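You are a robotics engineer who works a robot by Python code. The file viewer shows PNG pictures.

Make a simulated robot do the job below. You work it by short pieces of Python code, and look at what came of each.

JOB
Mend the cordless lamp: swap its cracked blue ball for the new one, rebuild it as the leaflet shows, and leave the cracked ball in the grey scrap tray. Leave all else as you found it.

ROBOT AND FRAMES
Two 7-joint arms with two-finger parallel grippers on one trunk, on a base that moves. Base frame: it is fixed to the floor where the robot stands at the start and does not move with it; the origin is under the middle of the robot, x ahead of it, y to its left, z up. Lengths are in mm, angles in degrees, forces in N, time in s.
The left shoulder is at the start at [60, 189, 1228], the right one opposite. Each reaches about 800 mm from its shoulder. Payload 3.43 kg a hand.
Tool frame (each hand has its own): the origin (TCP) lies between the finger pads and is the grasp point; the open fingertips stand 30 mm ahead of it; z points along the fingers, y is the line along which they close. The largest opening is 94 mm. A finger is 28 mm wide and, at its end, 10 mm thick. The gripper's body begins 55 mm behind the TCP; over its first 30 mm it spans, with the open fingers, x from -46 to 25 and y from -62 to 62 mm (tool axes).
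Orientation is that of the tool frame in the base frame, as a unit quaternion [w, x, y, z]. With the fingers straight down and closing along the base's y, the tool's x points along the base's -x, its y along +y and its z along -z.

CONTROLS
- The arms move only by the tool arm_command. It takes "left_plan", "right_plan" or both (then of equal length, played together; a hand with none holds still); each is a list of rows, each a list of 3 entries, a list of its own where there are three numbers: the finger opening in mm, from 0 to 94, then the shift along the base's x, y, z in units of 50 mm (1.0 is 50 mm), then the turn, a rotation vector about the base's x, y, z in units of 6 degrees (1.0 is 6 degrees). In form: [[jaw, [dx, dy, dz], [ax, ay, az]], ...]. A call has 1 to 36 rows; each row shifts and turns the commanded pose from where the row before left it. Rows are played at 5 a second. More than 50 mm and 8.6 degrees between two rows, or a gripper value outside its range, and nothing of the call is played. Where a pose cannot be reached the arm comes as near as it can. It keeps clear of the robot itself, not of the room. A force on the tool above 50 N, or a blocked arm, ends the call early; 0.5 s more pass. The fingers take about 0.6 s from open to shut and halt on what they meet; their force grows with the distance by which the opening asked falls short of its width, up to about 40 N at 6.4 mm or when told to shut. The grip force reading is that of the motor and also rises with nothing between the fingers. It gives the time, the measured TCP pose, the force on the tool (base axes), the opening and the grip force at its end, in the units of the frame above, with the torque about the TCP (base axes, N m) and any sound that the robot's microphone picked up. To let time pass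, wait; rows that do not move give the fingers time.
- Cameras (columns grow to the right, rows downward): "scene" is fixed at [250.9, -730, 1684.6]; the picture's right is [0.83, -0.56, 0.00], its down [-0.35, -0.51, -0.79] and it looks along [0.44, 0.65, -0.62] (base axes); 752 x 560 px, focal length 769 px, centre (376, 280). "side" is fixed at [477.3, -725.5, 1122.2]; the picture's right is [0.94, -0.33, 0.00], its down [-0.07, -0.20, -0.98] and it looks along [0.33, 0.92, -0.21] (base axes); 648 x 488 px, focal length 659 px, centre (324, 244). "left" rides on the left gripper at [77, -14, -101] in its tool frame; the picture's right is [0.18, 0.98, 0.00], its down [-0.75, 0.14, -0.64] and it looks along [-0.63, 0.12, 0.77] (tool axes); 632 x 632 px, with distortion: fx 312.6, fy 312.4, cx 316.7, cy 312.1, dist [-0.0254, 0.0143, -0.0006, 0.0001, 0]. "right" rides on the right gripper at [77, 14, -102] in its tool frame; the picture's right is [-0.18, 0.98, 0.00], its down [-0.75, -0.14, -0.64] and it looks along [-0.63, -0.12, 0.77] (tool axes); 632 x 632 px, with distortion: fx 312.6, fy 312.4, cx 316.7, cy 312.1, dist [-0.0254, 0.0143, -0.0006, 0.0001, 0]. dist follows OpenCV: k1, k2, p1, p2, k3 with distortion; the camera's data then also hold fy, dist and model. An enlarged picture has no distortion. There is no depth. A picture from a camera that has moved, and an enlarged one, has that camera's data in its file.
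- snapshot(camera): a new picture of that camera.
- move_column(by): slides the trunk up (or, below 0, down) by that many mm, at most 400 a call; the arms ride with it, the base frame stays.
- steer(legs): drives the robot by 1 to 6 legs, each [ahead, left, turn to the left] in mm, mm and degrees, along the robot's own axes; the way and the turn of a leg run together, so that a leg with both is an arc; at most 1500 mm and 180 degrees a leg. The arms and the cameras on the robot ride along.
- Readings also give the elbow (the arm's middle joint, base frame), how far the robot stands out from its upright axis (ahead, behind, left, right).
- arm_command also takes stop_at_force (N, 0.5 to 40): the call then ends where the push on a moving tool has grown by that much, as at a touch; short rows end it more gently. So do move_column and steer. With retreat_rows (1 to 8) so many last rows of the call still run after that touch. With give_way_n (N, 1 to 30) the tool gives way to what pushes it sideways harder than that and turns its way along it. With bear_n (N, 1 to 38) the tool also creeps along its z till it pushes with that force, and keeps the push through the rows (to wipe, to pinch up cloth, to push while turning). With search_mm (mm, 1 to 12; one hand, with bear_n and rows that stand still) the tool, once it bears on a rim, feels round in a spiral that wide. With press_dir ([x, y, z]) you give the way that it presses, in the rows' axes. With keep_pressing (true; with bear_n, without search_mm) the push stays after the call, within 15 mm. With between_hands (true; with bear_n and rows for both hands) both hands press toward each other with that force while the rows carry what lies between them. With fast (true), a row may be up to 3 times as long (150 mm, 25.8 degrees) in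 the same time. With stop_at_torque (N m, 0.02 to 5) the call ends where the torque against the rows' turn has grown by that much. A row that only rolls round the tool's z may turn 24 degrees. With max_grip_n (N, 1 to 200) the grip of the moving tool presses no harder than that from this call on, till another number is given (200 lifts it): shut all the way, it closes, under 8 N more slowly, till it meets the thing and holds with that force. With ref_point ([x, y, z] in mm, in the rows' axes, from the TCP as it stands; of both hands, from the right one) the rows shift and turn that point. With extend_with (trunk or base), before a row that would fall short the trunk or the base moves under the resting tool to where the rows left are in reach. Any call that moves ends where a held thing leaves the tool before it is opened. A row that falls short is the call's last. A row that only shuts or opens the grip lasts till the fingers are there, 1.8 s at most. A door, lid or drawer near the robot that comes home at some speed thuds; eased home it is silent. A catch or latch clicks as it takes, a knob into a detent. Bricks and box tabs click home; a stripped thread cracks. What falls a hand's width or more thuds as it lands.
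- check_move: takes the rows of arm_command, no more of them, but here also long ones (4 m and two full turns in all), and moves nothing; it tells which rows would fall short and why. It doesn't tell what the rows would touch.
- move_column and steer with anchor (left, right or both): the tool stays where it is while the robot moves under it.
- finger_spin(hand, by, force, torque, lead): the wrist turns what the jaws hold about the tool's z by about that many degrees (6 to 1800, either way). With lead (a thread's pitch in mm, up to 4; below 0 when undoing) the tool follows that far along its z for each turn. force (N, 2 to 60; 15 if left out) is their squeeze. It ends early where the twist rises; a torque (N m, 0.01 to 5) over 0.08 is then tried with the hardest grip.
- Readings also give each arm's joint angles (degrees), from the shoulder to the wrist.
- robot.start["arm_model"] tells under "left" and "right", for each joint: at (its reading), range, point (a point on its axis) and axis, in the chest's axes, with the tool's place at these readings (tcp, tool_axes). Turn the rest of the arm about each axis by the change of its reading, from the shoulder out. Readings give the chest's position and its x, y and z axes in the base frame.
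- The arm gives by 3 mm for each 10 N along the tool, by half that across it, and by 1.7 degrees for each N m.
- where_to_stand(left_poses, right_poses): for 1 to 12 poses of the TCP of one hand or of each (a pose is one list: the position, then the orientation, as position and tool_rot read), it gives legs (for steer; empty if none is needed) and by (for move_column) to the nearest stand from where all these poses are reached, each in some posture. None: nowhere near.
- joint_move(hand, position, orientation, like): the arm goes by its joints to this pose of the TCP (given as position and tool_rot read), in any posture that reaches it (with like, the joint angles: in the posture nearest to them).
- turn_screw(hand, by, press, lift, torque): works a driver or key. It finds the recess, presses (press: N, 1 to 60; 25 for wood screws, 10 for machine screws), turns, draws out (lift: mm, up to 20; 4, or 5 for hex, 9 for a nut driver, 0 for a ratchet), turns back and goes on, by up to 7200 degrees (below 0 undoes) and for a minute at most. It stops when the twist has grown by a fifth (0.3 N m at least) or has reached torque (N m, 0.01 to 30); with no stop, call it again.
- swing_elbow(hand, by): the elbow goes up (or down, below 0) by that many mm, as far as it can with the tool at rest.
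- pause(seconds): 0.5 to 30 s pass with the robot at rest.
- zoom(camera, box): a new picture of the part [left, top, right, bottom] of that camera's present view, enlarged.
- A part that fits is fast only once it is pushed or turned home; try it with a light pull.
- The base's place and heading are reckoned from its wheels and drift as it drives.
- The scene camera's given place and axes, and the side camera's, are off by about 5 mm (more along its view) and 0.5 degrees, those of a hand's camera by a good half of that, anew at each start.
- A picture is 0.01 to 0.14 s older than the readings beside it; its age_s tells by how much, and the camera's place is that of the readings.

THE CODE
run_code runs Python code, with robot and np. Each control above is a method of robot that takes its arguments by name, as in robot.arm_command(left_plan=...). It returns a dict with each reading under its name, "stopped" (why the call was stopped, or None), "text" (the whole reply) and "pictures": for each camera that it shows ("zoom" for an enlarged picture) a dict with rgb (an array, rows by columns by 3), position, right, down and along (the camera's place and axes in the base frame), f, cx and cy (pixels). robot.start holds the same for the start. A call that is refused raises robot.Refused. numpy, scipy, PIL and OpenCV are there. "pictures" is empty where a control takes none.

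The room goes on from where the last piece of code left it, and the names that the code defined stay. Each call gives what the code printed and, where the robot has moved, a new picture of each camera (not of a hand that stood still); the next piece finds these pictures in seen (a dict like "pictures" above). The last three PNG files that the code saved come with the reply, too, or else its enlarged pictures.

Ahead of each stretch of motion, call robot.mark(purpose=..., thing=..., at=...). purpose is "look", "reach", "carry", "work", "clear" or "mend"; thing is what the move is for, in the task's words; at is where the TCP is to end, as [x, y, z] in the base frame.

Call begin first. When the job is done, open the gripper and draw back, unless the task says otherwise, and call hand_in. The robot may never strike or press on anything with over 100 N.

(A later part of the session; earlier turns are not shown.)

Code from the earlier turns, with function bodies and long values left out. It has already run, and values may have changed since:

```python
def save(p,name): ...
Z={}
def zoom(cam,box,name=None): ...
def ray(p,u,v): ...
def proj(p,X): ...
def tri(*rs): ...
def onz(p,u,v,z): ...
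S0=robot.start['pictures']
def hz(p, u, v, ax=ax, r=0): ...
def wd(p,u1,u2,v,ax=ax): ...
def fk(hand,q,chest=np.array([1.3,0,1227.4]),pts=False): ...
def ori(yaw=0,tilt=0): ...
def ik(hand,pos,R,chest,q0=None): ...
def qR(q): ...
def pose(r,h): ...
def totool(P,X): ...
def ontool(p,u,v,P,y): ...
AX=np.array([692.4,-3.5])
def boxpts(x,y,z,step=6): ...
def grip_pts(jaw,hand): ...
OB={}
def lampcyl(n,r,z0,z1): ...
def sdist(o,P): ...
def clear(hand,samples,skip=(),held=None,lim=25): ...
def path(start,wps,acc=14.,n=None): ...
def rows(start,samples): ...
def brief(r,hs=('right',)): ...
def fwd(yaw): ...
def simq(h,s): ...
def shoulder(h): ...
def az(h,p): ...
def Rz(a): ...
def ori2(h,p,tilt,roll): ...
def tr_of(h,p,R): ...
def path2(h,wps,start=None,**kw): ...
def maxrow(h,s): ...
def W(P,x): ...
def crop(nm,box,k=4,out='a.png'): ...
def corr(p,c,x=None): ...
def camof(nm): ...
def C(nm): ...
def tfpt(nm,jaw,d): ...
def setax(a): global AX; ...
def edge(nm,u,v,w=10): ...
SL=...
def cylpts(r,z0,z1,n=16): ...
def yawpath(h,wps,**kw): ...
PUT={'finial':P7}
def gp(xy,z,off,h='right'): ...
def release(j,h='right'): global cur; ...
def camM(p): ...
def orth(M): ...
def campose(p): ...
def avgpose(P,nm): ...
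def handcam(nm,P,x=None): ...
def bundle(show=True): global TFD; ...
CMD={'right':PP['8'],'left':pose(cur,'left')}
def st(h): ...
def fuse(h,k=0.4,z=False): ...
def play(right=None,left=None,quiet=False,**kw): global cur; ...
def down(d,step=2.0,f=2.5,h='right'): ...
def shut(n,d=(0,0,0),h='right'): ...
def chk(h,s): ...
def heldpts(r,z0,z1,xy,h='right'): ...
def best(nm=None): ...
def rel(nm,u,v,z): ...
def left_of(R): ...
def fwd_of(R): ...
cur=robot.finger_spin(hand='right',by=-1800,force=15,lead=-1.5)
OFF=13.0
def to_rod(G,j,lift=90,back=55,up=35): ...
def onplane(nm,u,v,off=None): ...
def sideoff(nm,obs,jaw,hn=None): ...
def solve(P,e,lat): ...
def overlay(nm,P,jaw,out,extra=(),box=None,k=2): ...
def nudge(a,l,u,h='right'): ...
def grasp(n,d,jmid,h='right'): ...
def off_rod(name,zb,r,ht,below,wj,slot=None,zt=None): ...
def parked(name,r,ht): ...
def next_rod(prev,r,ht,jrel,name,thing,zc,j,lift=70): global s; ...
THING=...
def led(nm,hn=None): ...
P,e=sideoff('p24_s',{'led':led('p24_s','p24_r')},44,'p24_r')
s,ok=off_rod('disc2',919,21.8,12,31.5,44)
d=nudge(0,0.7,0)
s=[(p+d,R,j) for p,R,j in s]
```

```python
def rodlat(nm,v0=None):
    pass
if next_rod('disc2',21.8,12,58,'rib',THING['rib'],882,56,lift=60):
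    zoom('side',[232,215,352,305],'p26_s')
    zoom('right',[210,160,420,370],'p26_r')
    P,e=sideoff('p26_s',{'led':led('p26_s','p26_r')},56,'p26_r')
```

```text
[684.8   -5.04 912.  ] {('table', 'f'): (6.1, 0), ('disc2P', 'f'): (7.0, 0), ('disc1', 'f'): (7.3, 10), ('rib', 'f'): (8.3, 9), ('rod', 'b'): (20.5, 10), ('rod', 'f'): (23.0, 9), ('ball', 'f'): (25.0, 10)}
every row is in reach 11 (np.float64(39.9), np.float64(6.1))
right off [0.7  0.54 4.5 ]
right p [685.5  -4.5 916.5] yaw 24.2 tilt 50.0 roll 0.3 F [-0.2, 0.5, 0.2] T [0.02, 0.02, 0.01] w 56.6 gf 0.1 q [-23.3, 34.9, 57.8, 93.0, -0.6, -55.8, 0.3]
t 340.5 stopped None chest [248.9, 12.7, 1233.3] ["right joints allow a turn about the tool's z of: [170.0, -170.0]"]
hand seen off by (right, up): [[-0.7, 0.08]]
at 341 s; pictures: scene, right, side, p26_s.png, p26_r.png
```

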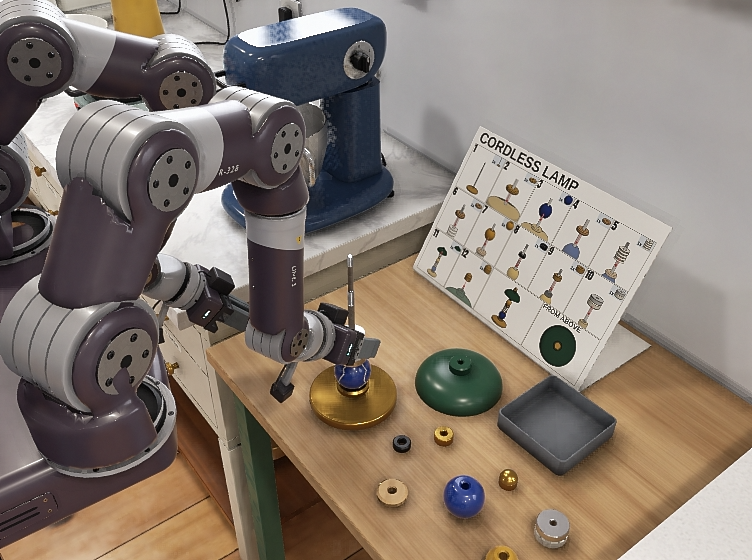

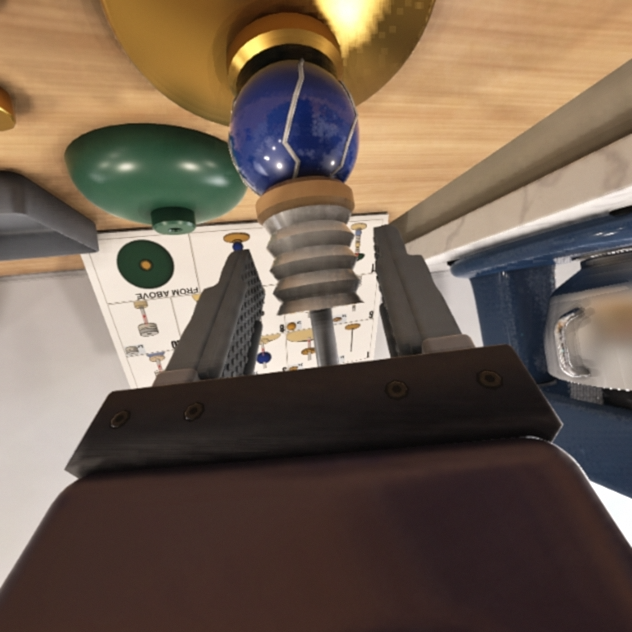

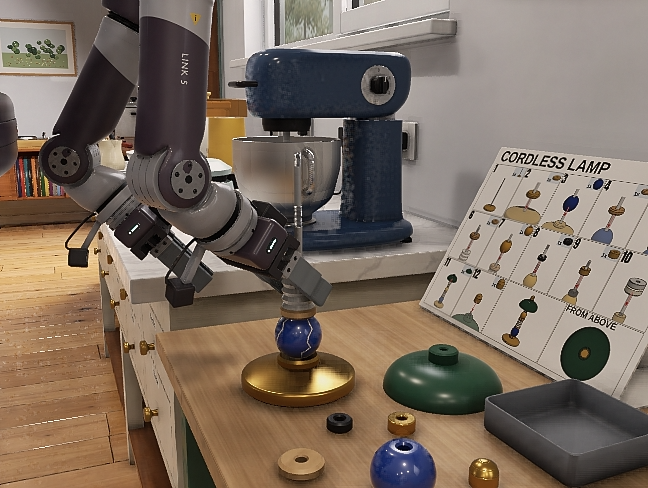

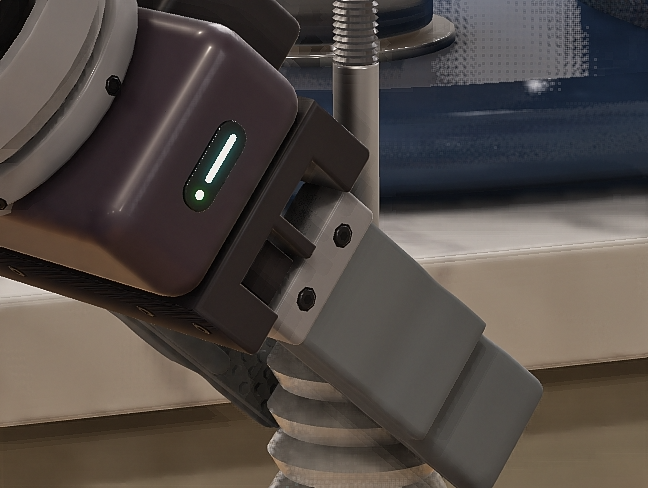

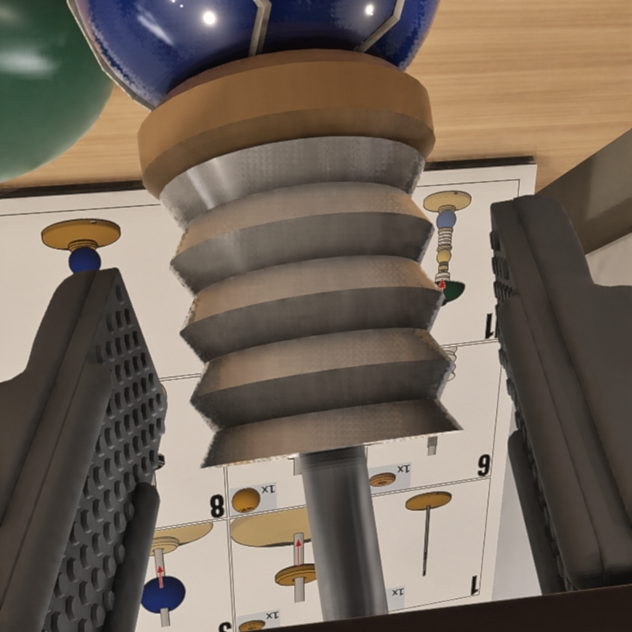

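```python
print(onplane('p26_r',332,449),onplane('p26_r',343,520)); lat=onplane('p26_r',343,520)[0]; a=solve(P,e,lat)
robot.mark(purpose='carry',thing=THING['rib'],at=list(gp(SL['rib'],814,OFF)))
grasp(15,nudge((a-13)*0.7,lat*0.8,-2.0),46)
zoom('right',[210,160,420,370],'p27_r')
zoom('side',[232,225,352,315],'p27_s')
P,e=sideoff('p27_s',{'led':led('p27_s','p27_r')},40,'p27_r')
s,ok=off_rod('rib',878.3,19.7,41,P[0][2]+e[1]-878.3,39)
if ok and 37<cur['right_grip_width']<42 and np.linalg.norm(cur['right_wrist_force'])<4:
    play(right=s)
    down(12,1.5,f=2.5)
    PUT['rib']=st('right')
    zoom('right',[210,160,420,370],'p28_r')
```

```text
(0.52, 2.9) (0.63, 13.82)
axis ahead 12.09 left 0.63  tcp z 915.37 reckoned [685.21  -5.47 915.29] reckoned ahead/left 11.10 0.56
right off [ 0.11 -1.18  2.1 ]
right p [684.4  -5.8 913.9] yaw 24.3 tilt 49.9 roll 0.0 F [-0.5, -0.6, 2.3] T [0.02, 0.02, 0.04] w 41.0 gf 12.1 q [-23.5, 35.5, 58.0, 92.5, -0.4, -56.0, 0.1]
t 342.4 stopped None chest [248.5, 12.8, 1233.4] ["right joints allow a turn about the tool's z of: [170.0, -170.0]"]
hand seen off by (right, up): [[-1.13, -0.56]]
{('table', 'h'): (6.6, 24), ('disc1', 'h'): (7.6, 0), ('table', 'f'): (10.9, 24), ('disc1', 'f'): (11.9, 0), ('rod', 'f'): (14.3, 0), ('rod', 'h'): (14.7, 7), ('rod', 'b'): (20.9, 0)}
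every row is in reach 25 (np.float64(41.0), np.float64(7.0))
right off [-0.67 -1.11 -0.29]
right p [ 602.8 -330.1  821.2] yaw -27.6 tilt 50.2 roll 0.4 F [0.1, 0.1, -0.4] T [0.04, 0.02, 0.0] w 39.9 gf 12.2 q [28.7, 52.5, 68.7, 80.8, -0.6, -72.3, 0.3]
t 348.4 stopped None chest [248.3, 12.8, 1230.6] ["right joints allow a turn about the tool's z of: [170.0, -170.0]"]
right off [-0.6   0.13  3.93]
right p [ 602.6 -329.3  813.3] yaw -27.6 tilt 50.2 roll 0.4 F [0.6, -0.2, -0.2] T [-0.01, 0.02, -0.01] w 39.9 gf 12.0 q [28.4, 54.0, 68.6, 79.5, -0.4, -72.4, 0.3]
t 350.2 stopped stopped in row 6 (right hand): the force on the tool changed by as much as was asked; the commanded pose now lies on the row's line, as far along as the tool got chest [248.3, 12.9, 1230.6] ["right joints allow a turn about the tool's z of: [170.0, -170.0]", "stopped in row 6 (right hand): the force on the tool changed by as much as was asked; the commanded pose now lies on the row's line, as far along as the tool got"]
at 350 s; pictures: scene, right, side, p27_r.png, p27_s.png, p28_r.png
```

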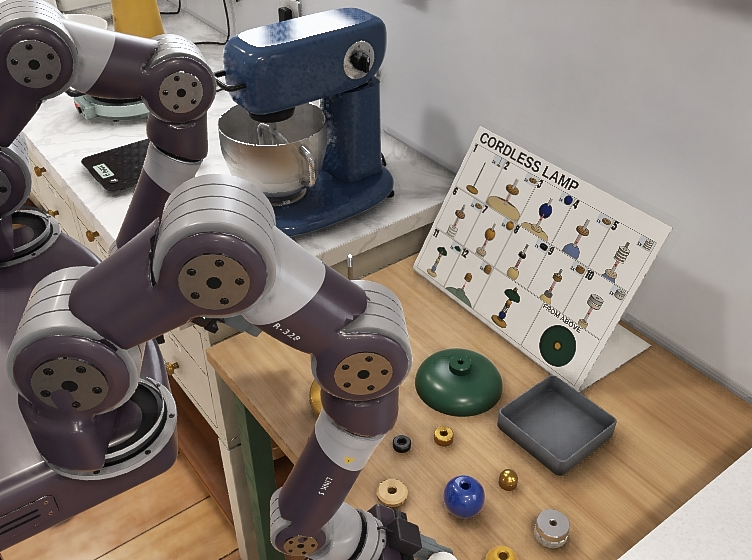

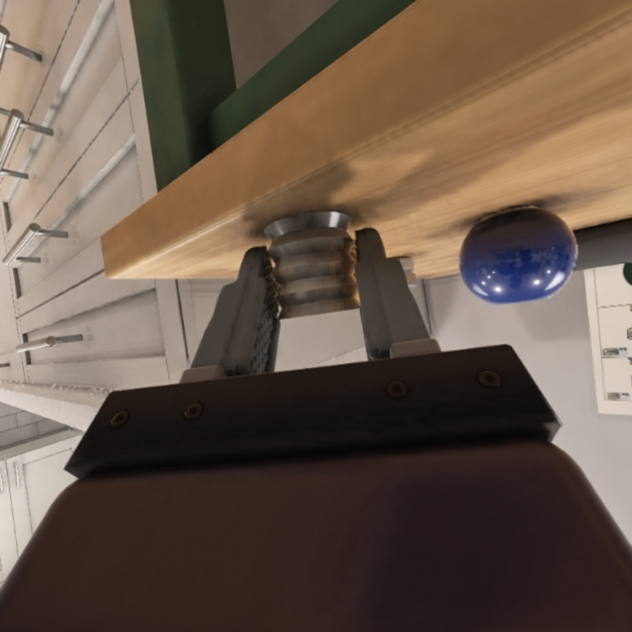

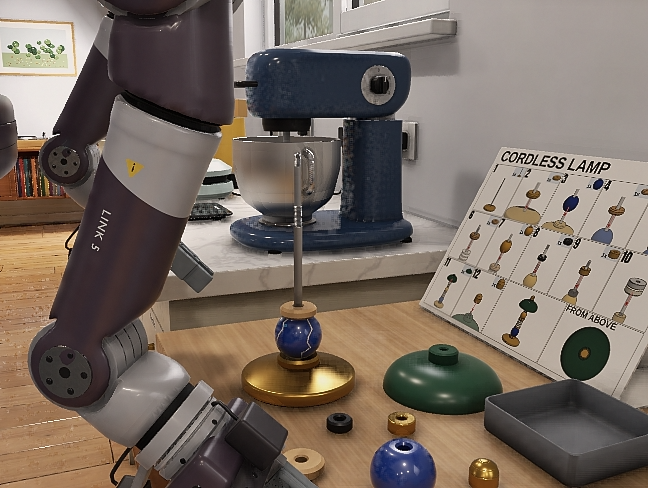

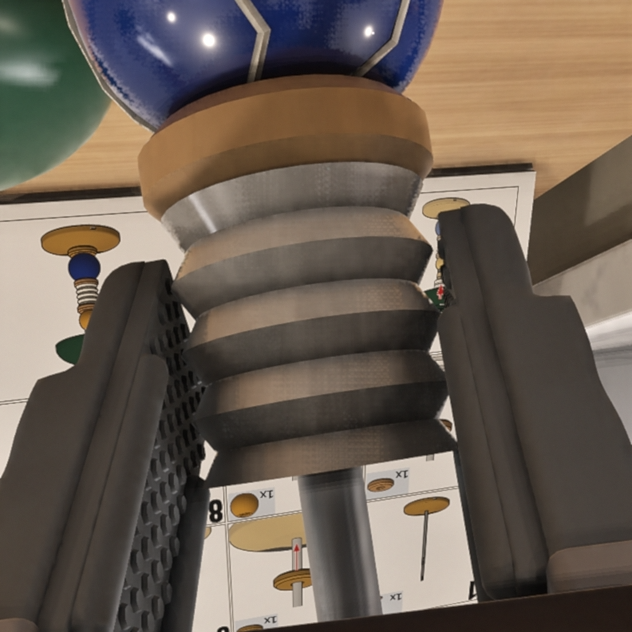

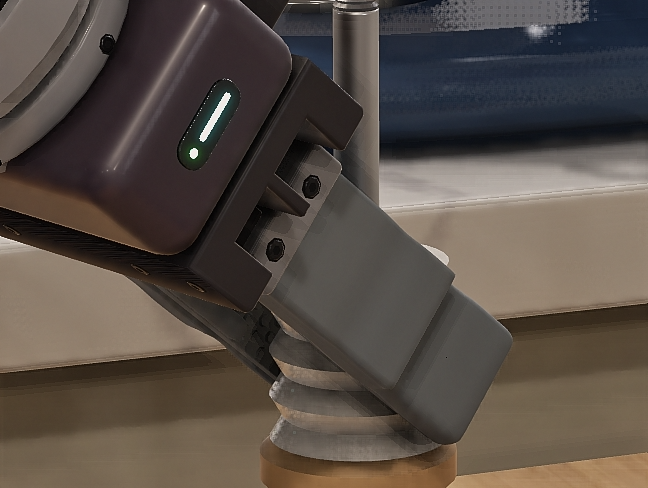

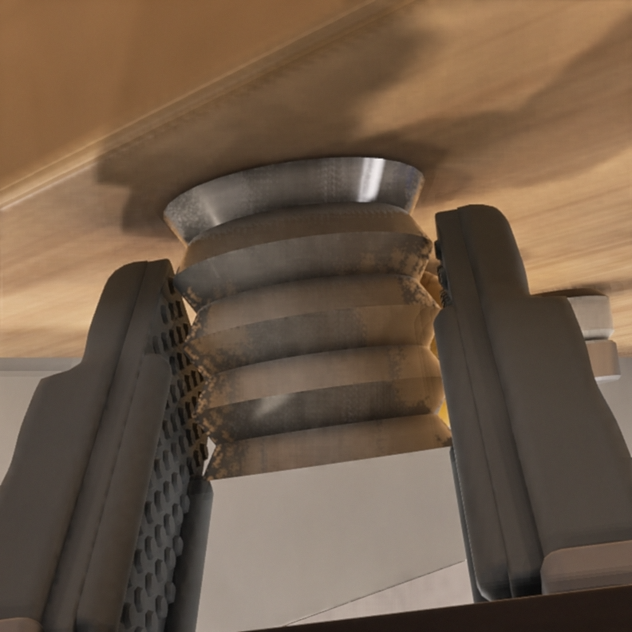

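```python
if next_rod('rib',19.7,41,54,'disc1',THING['disc1'],867.8,60,lift=95):
    zoom('side',[232,240,352,330],'p29_s')
    zoom('right',[210,150,420,360],'p29_r')
    P,e=sideoff('p29_s',{'led':led('p29_s','p29_r')},60,'p29_r')
```

```text
[684.81  -5.06 897.8 ] {('ribP', 'f'): (7.3, 1), ('disc1', 'f'): (8.2, 12), ('table', 'f'): (10.5, 0), ('ball', 'f'): (10.9, 13), ('rod', 'b'): (20.5, 13)}
every row is in reach 14 (np.float64(41.4), np.float64(7.7))
right off [0.59 2.56 0.2 ]
right p [685.4  -2.5 898. ] yaw 24.4 tilt 50.1 roll -0.2 F [0.0, -0.1, -0.3] T [0.01, 0.0, 0.04] w 59.9 gf 0.1 q [-24.2, 37.7, 59.3, 88.9, 0.6, -56.1, -0.3]
t 354.5 stopped None chest [247.0, 14.7, 1231.2] ["right joints allow a turn about the tool's z of: [170.0, -170.0]"]
hand seen off by (right, up): [[-1.18, -0.27]]
at 355 s; pictures: scene, right, side, p29_s.png, p29_r.png
```

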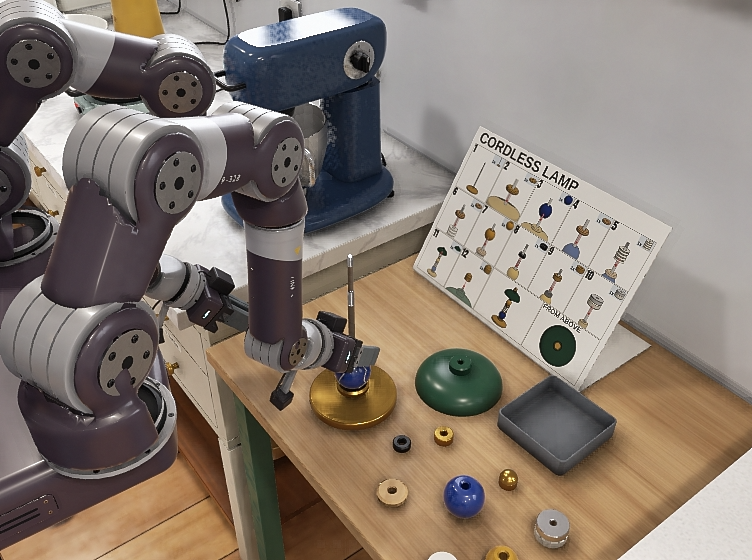

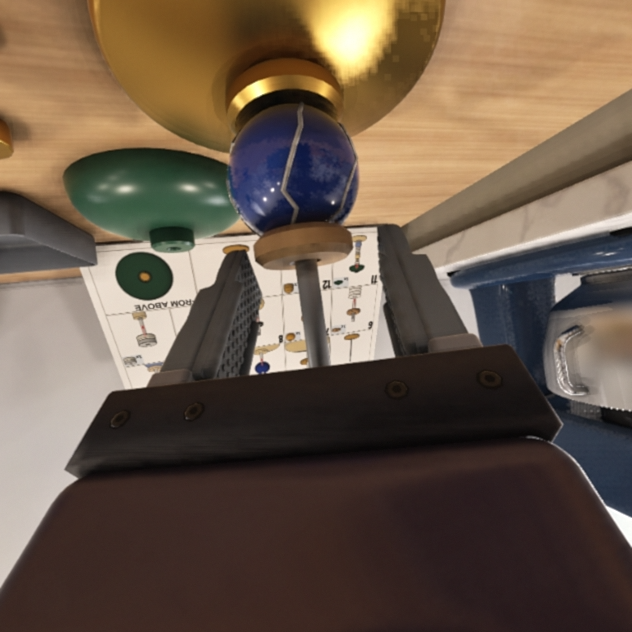

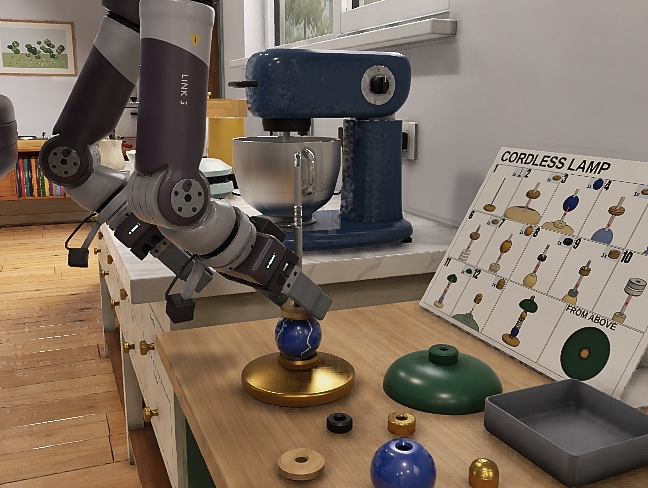

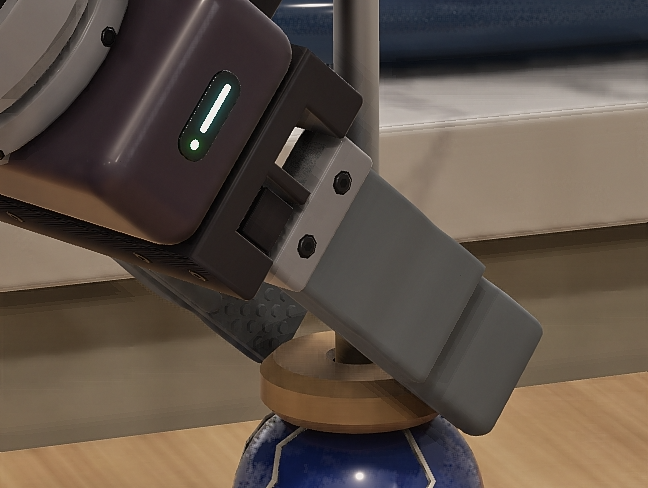

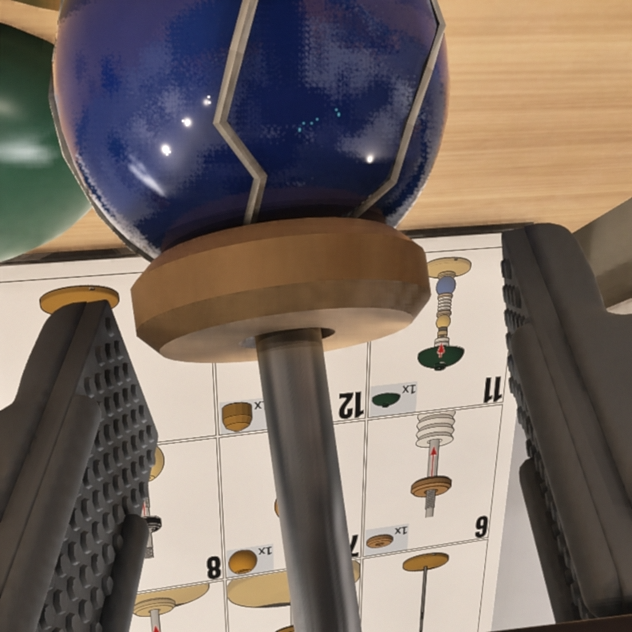

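```python
print(onplane('p29_r',286,335),onplane('p29_r',308,480)); lat=onplane('p29_r',308,480)[0]; a=solve(P,e,lat)
robot.mark(purpose='carry',thing=THING['disc1'],at=list(gp(SL['disc1'],811,OFF)))
grasp(16,nudge((a-13.3)*0.7,lat*0.7,0),50)
zoom('right',[210,150,420,360],'p30_r')
zoom('side',[232,240,352,330],'p30_s')
P,e=sideoff('p30_s',{'led':led('p30_s','p30_r')},44,'p30_r')
```

```text
(-3.44, -19.9) (-3.11, 2.53)
axis ahead 10.55 left -3.11  tcp z 897.57 reckoned [685.09  -3.08 897.84] reckoned ahead/left 10.22 -1.69
right off [ 1.21 -0.49  1.52]
right p [685.4  -7.3 899.4] yaw 24.3 tilt 49.8 roll -0.2 F [-0.8, -0.2, 0.0] T [-0.02, -0.02, -0.01] w 44.6 gf 14.7 q [-23.5, 37.2, 59.5, 89.5, -0.1, -56.1, -0.3]
t 355.8 stopped None chest [247.1, 14.6, 1231.2] ["right joints allow a turn about the tool's z of: [170.0, -170.0]"]
hand seen off by (right, up): [[-1.88, -0.16]]
at 356 s; pictures: scene, right, side, p30_r.png, p30_s.png
```

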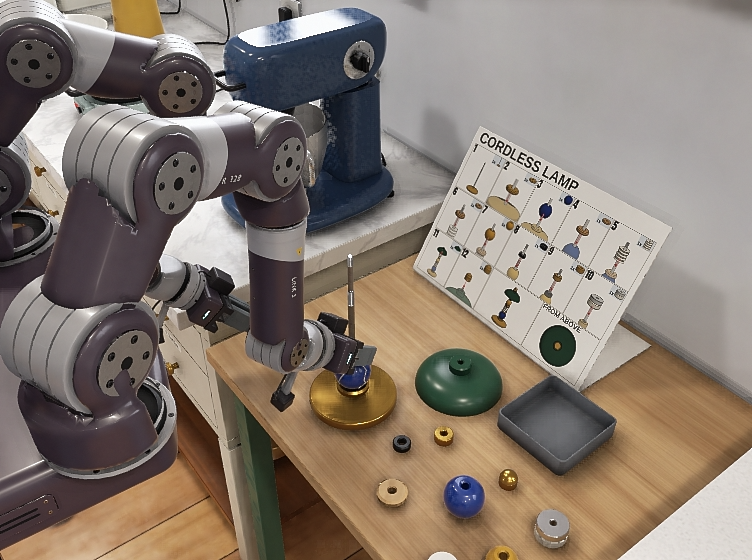

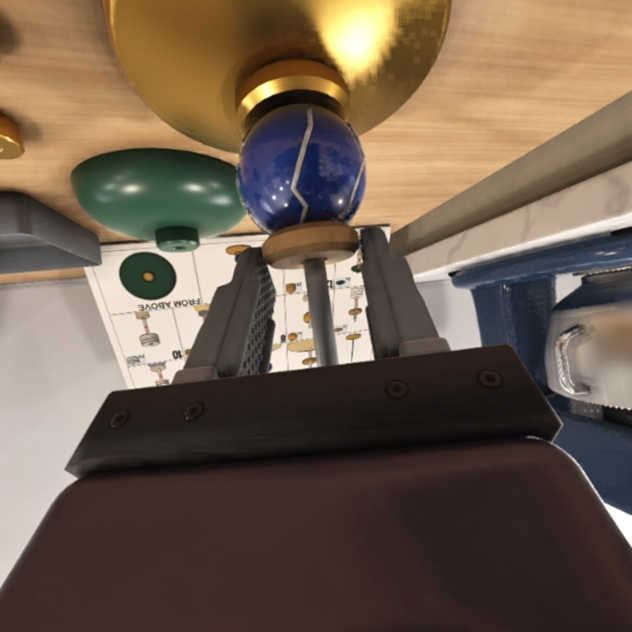

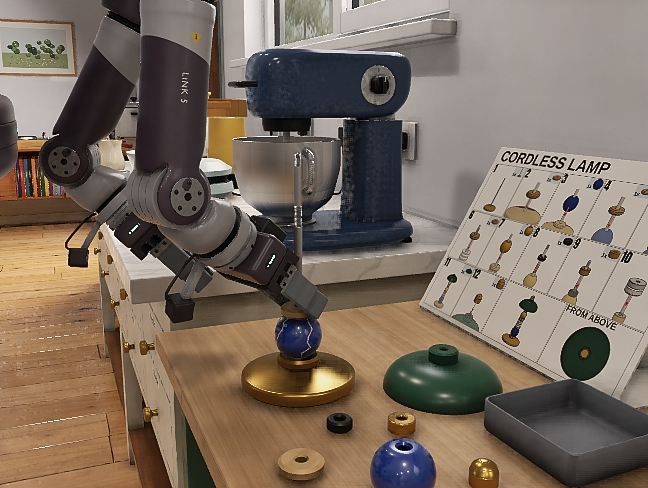

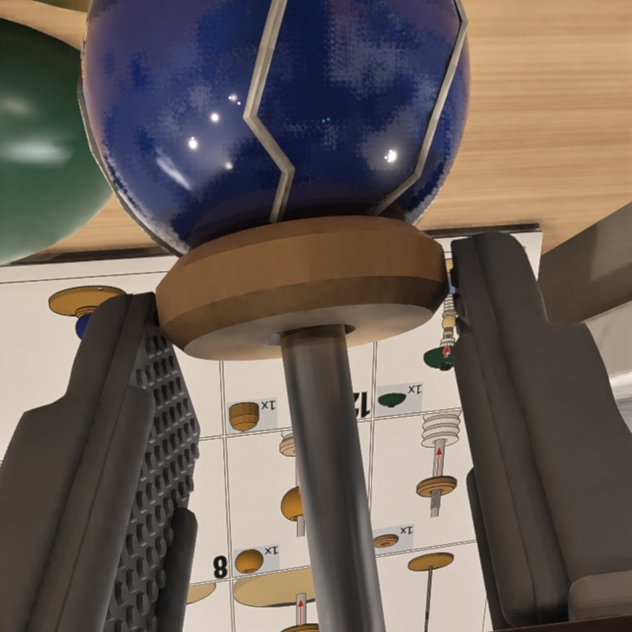

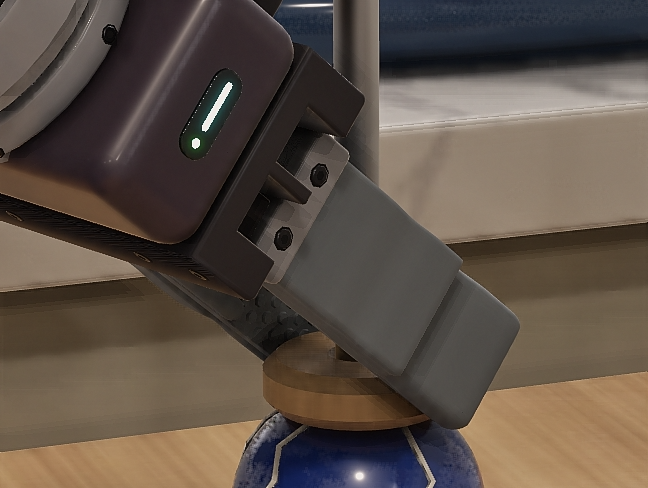

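```python
print(onplane('p30_r',307,332),onplane('p30_r',332,480)); solve(P,e,onplane('p30_r',332,480)[0])
s,ok=off_rod('disc1',866.7,21.8,12,31.5,44)
if ok:
    play(right=s)
    down(12,1.5,f=2.5)
    PUT['disc1']=st('right')
    zoom('right',[210,150,420,360],'p31_r')
```

```text
(-0.18, -19.9) (0.54, 2.99)
axis ahead 13.38 left 0.54  tcp z 898.58 reckoned [684.88  -7.13 898.74] reckoned ahead/left 12.09 1.92
{('table', 'h'): (6.1, 21), ('table', 'f'): (7.8, 21), ('rod', 'f'): (15.1, 0), ('rod', 'h'): (16.6, 0), ('ball', 'h'): (17.3, 0), ('ball', 'f'): (19.0, 0), ('rod', 'b'): (21.4, 0), ('base', 'f'): (23.7, 21)}
every row is in reach 22 (np.float64(40.6), np.float64(3.5))
right off [ 0.11 -1.15 -0.6 ]
right p [ 612.4 -108.9  817.9] yaw 12.3 tilt 50.0 roll -0.4 F [-0.2, 0.5, -0.6] T [0.0, 0.02, -0.04] w 44.6 gf 14.5 q [-12.3, 52.1, 73.8, 78.8, 0.7, -74.8, -0.2]
t 360.7 stopped None chest [248.5, 14.2, 1234.6] ["right joints allow a turn about the tool's z of: [170.0, -170.0]"]
right off [-0.64  1.31  5.14]
right p [ 611.7 -106.9  811.4] yaw 12.3 tilt 50.0 roll -0.4 F [1.3, 0.1, 0.0] T [-0.01, -0.01, 0.04] w 44.6 gf 14.2 q [-12.6, 54.1, 73.5, 77.0, 1.0, -74.6, 0.0]
t 362.6 stopped stopped in row 7 (right hand): the force on the tool changed by as much as was asked; the commanded pose now lies on the row's line, as far along as the tool got chest [248.6, 14.2, 1234.6] ["right joints allow a turn about the tool's z of: [170.0, -170.0]", "stopped in row 7 (right hand): the force on the tool changed by as much as was asked; the commanded pose now lies on the row's line, as far along as the tool got"]
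at 363 s; pictures: scene, right, side, p31_r.png
```

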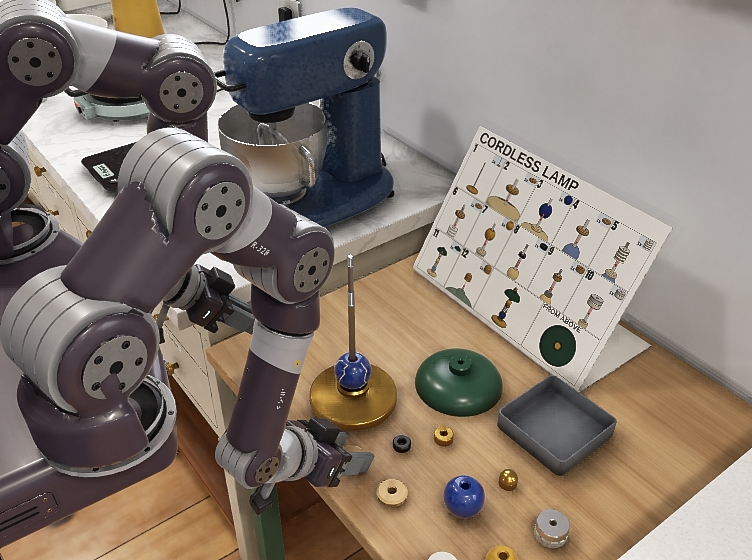

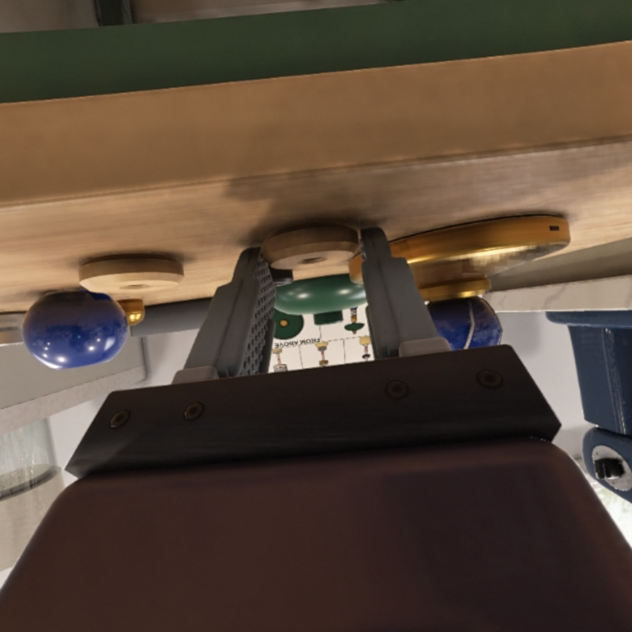

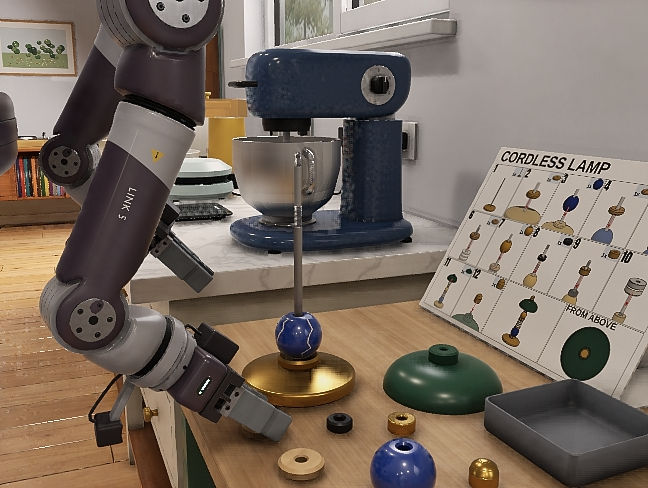

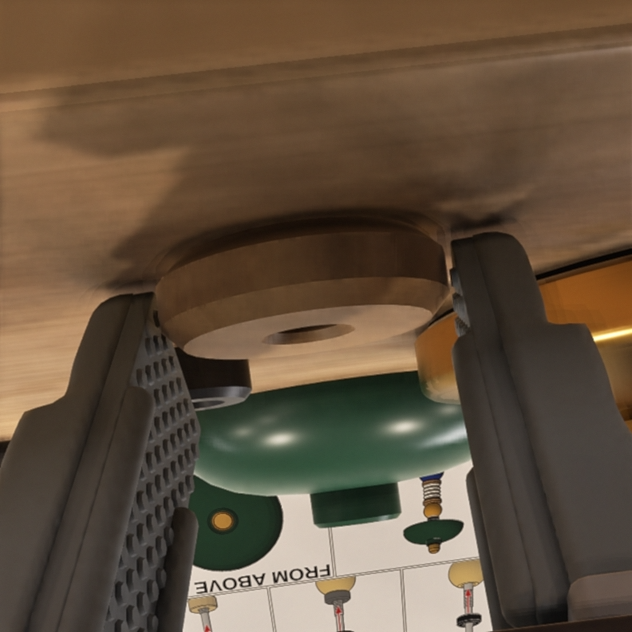

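```python
if next_rod('disc1',21.8,12,58,'ball',THING['ball'],824,72,lift=55):
    zoom('side',[232,275,362,373],'p32_s')
    zoom('right',[195,160,435,400],'p32_r')
    P,e=sideoff('p32_s',{'led':led('p32_s','p32_r')},72,'p32_r')
```

```text
[684.79  -5.03 854.  ] {('disc1P', 'f'): (7.1, 0), ('table', 'f'): (7.5, 0), ('ball', 'f'): (7.7, 6), ('brass', 'f'): (13.3, 8), ('dome', 'f'): (18.0, 8), ('base', 'f'): (20.0, 0), ('rod', 'b'): (20.5, 8), ('disc2P', 'f'): (23.3, 0)}
every row is in reach 9 (np.float64(28.9), np.float64(3.9))
right off [ 2.81  3.33 -0.4 ]
right p [687.6  -1.7 853.6] yaw 24.0 tilt 49.9 roll -0.1 F [-0.9, 0.9, 0.5] T [-0.02, -0.02, 0.01] w 71.8 gf 0.1 q [-24.1, 46.9, 62.0, 77.7, 0.5, -56.5, 0.0]
t 365.4 stopped None chest [248.7, 14.5, 1234.6] ["right joints allow a turn about the tool's z of: [170.0, -170.0]"]
hand seen off by (right, up): [[-1.37, -0.98]]
at 365 s; pictures: scene, right, side, p32_s.png, p32_r.png
```

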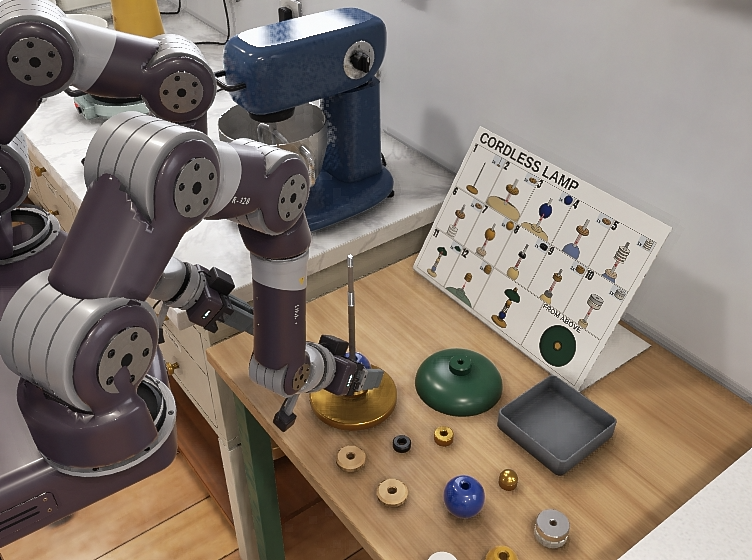

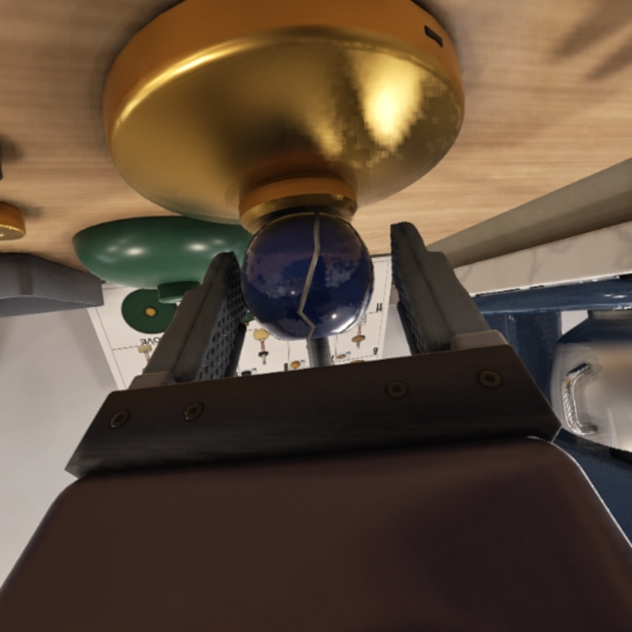

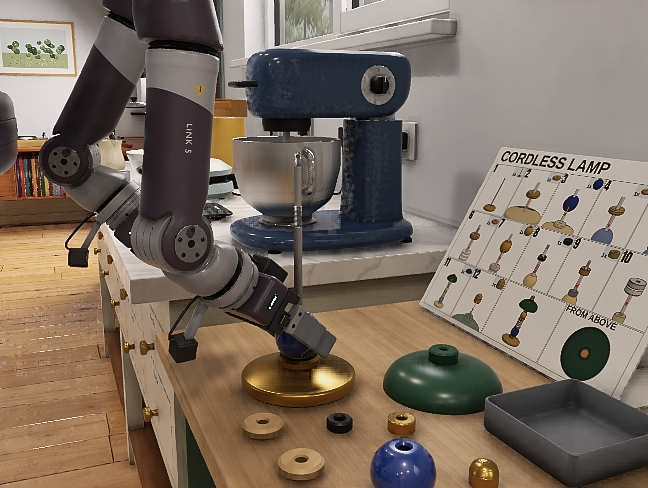

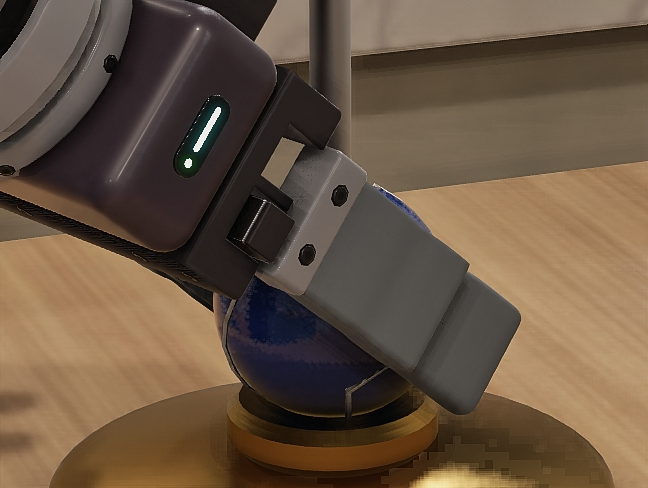

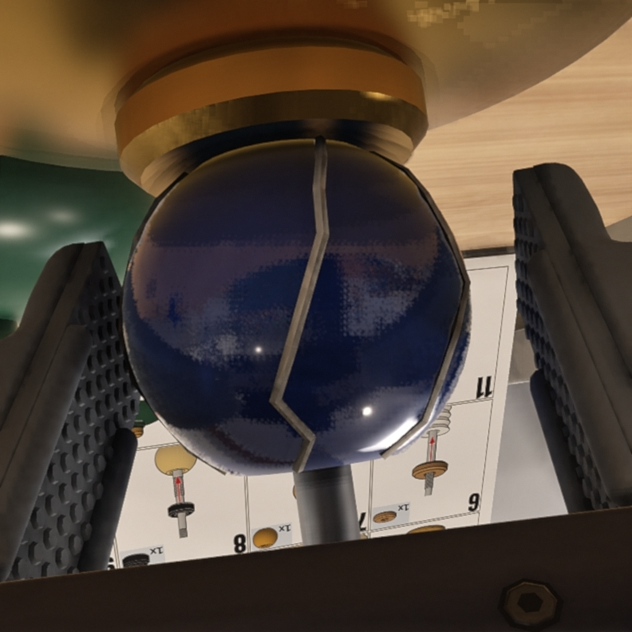

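```python
lat=onplane('p32_r',327,505)[0]; print(onplane('p32_r',296,308)); a=solve(P,e,lat)
cs=[onz(C('c_tray'),u,v,811) for u,v in [(234,158),(418,33),(640,190),(452,333)]];print(np.round(cs,1)); TC=np.mean(cs,0)[:2]
print(tri(ray(corr(S0['side'],'side'),486,399),ray(C('c_tray'),238,158)))
robot.mark(purpose='carry',thing=THING['ball'],at=list(gp(TC,820,OFF)))
grasp(14,nudge((a-13)*0.6,lat*0.75,0),63)
zoom('right',[195,160,435,400],'p33_r')
zoom('side',[232,275,362,373],'p33_s')
P,e=sideoff('p33_s',{'led':led('p33_s','p33_r')},56,'p33_r')
del OB['tray']
x0,x1,y0,y1=840,975,-300,-165
OB['trayN']=('box',838,858,y0,y1,780,812);OB['trayF']=('box',955,980,y0,y1,780,812);OB['trayL']=('box',x0,x1,-180,-160,780,812);OB['trayR']=('box',x0,x1,-302,-281,780,812)
s,ok=off_rod('ball',815.4,28.3,51,P[0][2]+e[1]-815.4,56,slot=TC,zt=783)
```

```text
(-3.3, -12.63)
axis ahead 9.28 left -2.67  tcp z 852.19 reckoned [686.63  -2.86 853.17] reckoned ahead/left 8.74 -1.21
[[ 846.9 -173.6  811. ]
 [ 970.8 -162.4  811. ]
 [ 982.6 -288.3  811. ]
 [ 857.3 -298.7  811. ]]
(array([ 848.22, -174.72,  811.24]), [0.01, 0.01])
right off [ 0.3  -0.06  0.16]
right p [685.   -6.5 854. ] yaw 24.1 tilt 49.9 roll -0.0 F [-1.0, -0.2, 0.2] T [0.0, 0.01, 0.04] w 56.2 gf 12.2 q [-23.4, 46.5, 62.6, 78.3, -0.2, -57.3, -0.1]
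t 367.2 stopped None chest [248.6, 14.6, 1234.6] ["right joints allow a turn about the tool's z of: [170.0, -170.0]"]
hand seen off by (right, up): [[-2.43, -1.31]]
Traceback (most recent call last):
  File "code66", line 13, in <module>
    s,ok=off_rod('ball',815.4,28.3,51,P[0][2]+e[1]-815.4,56,slot=TC,zt=783)
         ~~~~~~~^^^^^^^^^^^^^^^^^^^^^^^^^^^^^^^^^^^^^^^^^^^^^^^^^^^^^^^^^^^
  File "code52", line 7, in off_rod
    p0=st('right')[0]; T=gp(slot or SL[name],(zt or TZ)+below,OFF); H=1061.5-zb
                            ^^^^^^^^^^^^^^^^
ValueError: The truth value of an array with more than one element is ambiguous. Use a.any() or a.all()
at 367 s; pictures: scene, right, side, p33_r.png, p33_s.png
```

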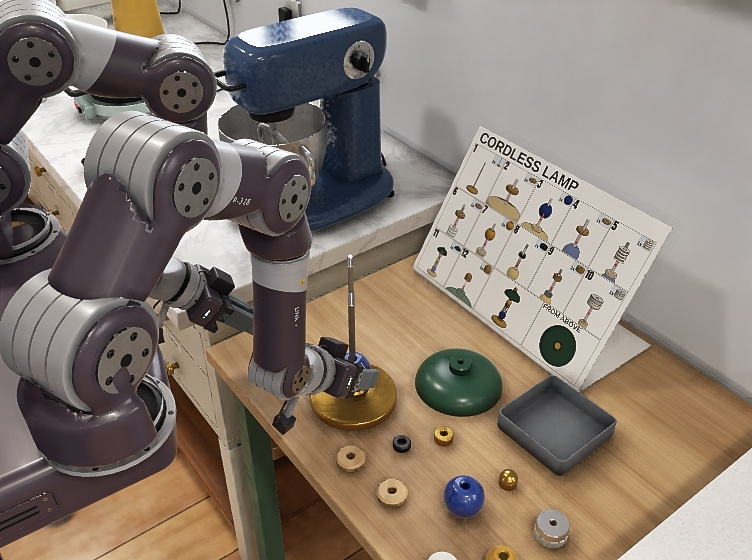

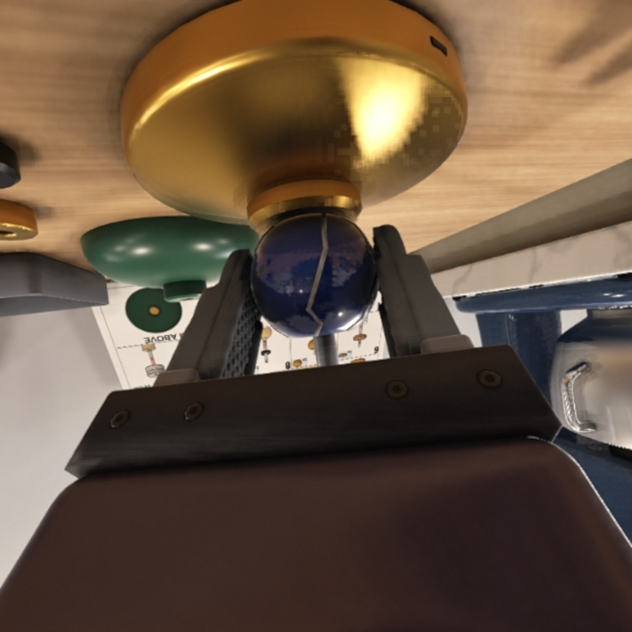

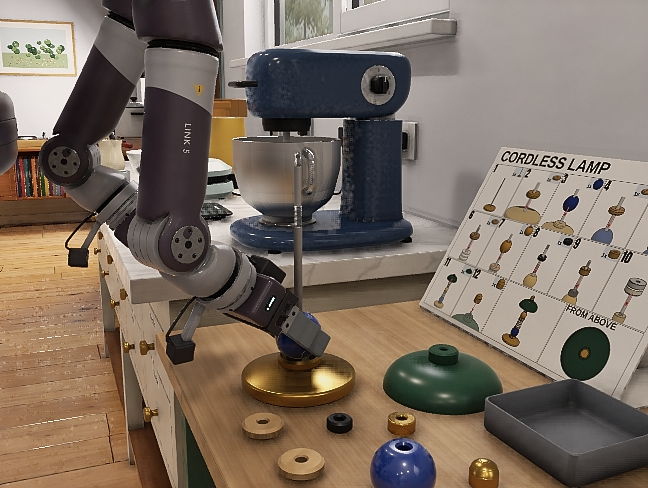

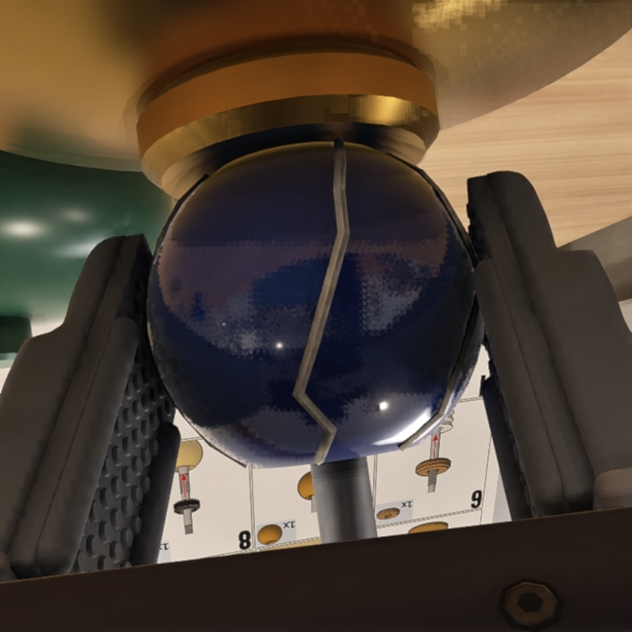

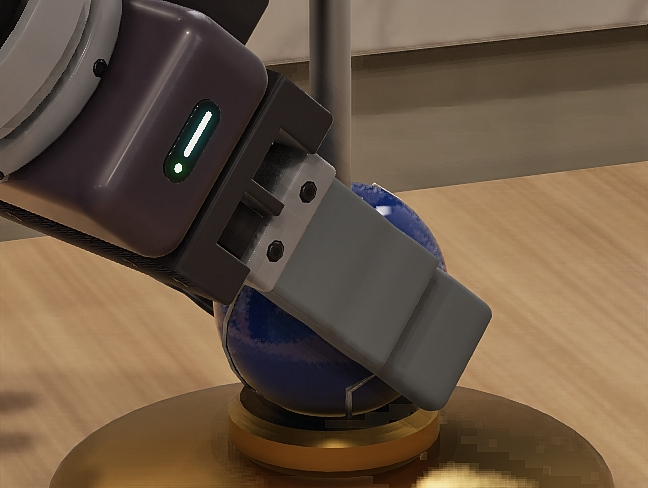

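```python
solve(P,e,onplane('p33_r',343,500)[0])
s,ok=off_rod('ball',815.4,28.3,51,P[0][2]+e[1]-815.4,56,slot=tuple(TC),zt=783)
print(TC); print(simq('right',s)[::2])
```

```text
axis ahead 14.39 left 0.23  tcp z 852.58 reckoned [684.48  -6.84 853.89] reckoned ahead/left 12.32 1.55
{('trayL', 'f'): (4.4, 26), ('trayR', 'f'): (7.3, 26), ('brass', 'h'): (8.0, 0), ('table', 'h'): (8.2, 26), ('trayF', 'h'): (13.5, 25), ('brass', 'f'): (16.2, 0), ('table', 'f'): (16.6, 26), ('dome', 'h'): (17.1, 0), ('trayF', 'f'): (19.3, 26), ('rod', 'b'): (21.0, 0), ('trayL', 'h'): (21.2, 25), ('rod', 'f'): (21.6, 0), ('base', 'h'): (23.1, 0), ('trayN', 'f'): (23.1, 26), ('rod', 'h'): (23.3, 10), ('trayR', 'h'): (23.6, 26)}
every row is in reach 27 (np.float64(41.2), np.float64(4.4))
[ 914.42 -230.75]
[[-23.  45.  63.  79.  -0. -57.  -0.   0.]
 [-23.  35.  62.  88.  -0. -55.  -0.   0.]
 [-23.  25.  61.  96.  -0. -52.  -0.   0.]
 [-23.  16.  58. 103.  -0. -47.  -0.   0.]
 [-23.   7.  53. 110.  -0. -41.  -0.   0.]
 [-23.  -0.  48. 115.  -0. -33.  -0.   0.]
 [-21.  -3.  44. 115.  -0. -26.  -0.   0.]
 [-13.   4.  44. 108.  -0. -26.  -0.   0.]
 [ -5.  14.  43.  98.  -0. -25.  -0.   0.]
 [  1.  26.  39.  86.  -0. -21.  -0.   0.]
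 [  5.  42.  36.  73.  -0. -20.  -0.   0.]
 [  6.  56.  35.  63.  -0. -24.  -0.   0.]
 [  6.  70.  32.  53.  -0. -26.  -0.   0.]
 [  6.  77.  30.  49.  -0. -26.  -0.   0.]]
at 367 s; pictures: scene, side
```

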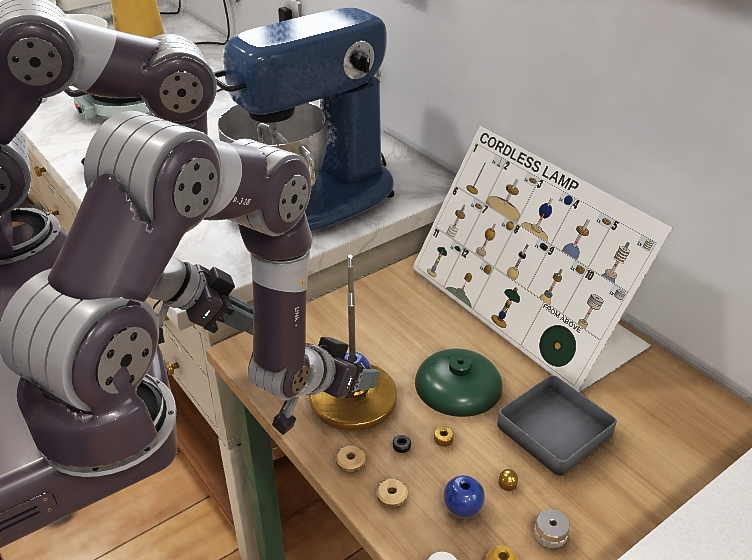

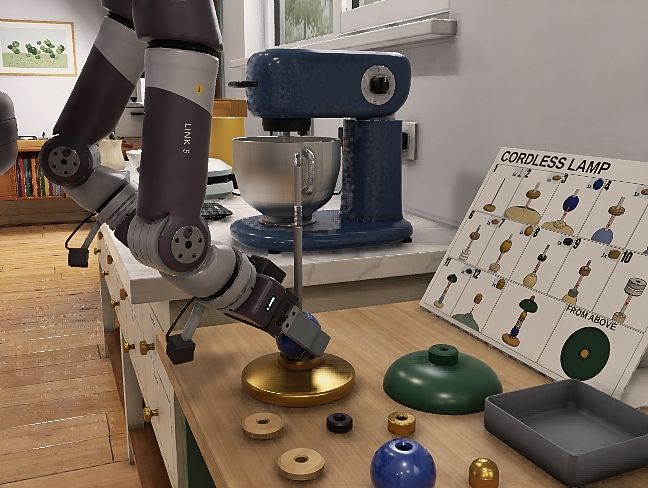

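```python
play(right=s)
zoom('right',[195,160,435,400],'p34_r')
down(14,1.5,f=3)
PUT['ball']=st('right')
zoom('scene',[470,350,630,470],'a')
zoom('right',[195,160,435,400],'p35_r')
```

```text
right off [-1.57 -2.07 -0.78]
right p [ 899.9 -231.6  826.4] yaw -5.2 tilt 50.0 roll -0.1 F [0.0, 0.8, -1.4] T [0.01, 0.01, 0.03] w 55.9 gf 12.4 q [6.2, 74.8, 33.5, 47.5, -0.5, -25.9, 0.1]
t 373.2 stopped None chest [249.3, 12.9, 1233.0] ["right joints allow a turn about the tool's z of: [170.0, -170.0]"]
right off [-0.44 -1.24  7.23]
right p [ 900.4 -231.6  820.1] yaw -5.2 tilt 50.0 roll -0.1 F [0.6, -0.1, -0.2] T [0.01, 0.03, 0.03] w 55.9 gf 11.7 q [6.0, 76.7, 32.7, 46.1, -0.3, -25.6, 0.0]
t 375.1 stopped stopped in row 7 (right hand): the force on the tool changed by as much as was asked; the commanded pose now lies on the row's line, as far along as the tool got chest [249.0, 12.9, 1232.9] ["right joints allow a turn about the tool's z of: [170.0, -170.0]", "stopped in row 7 (right hand): the force on the tool changed by as much as was asked; the commanded pose now lies on the row's line, as far along as the tool got"]
at 375 s; pictures: scene, right, side, p34_r.png, a.png, p35_r.png
```

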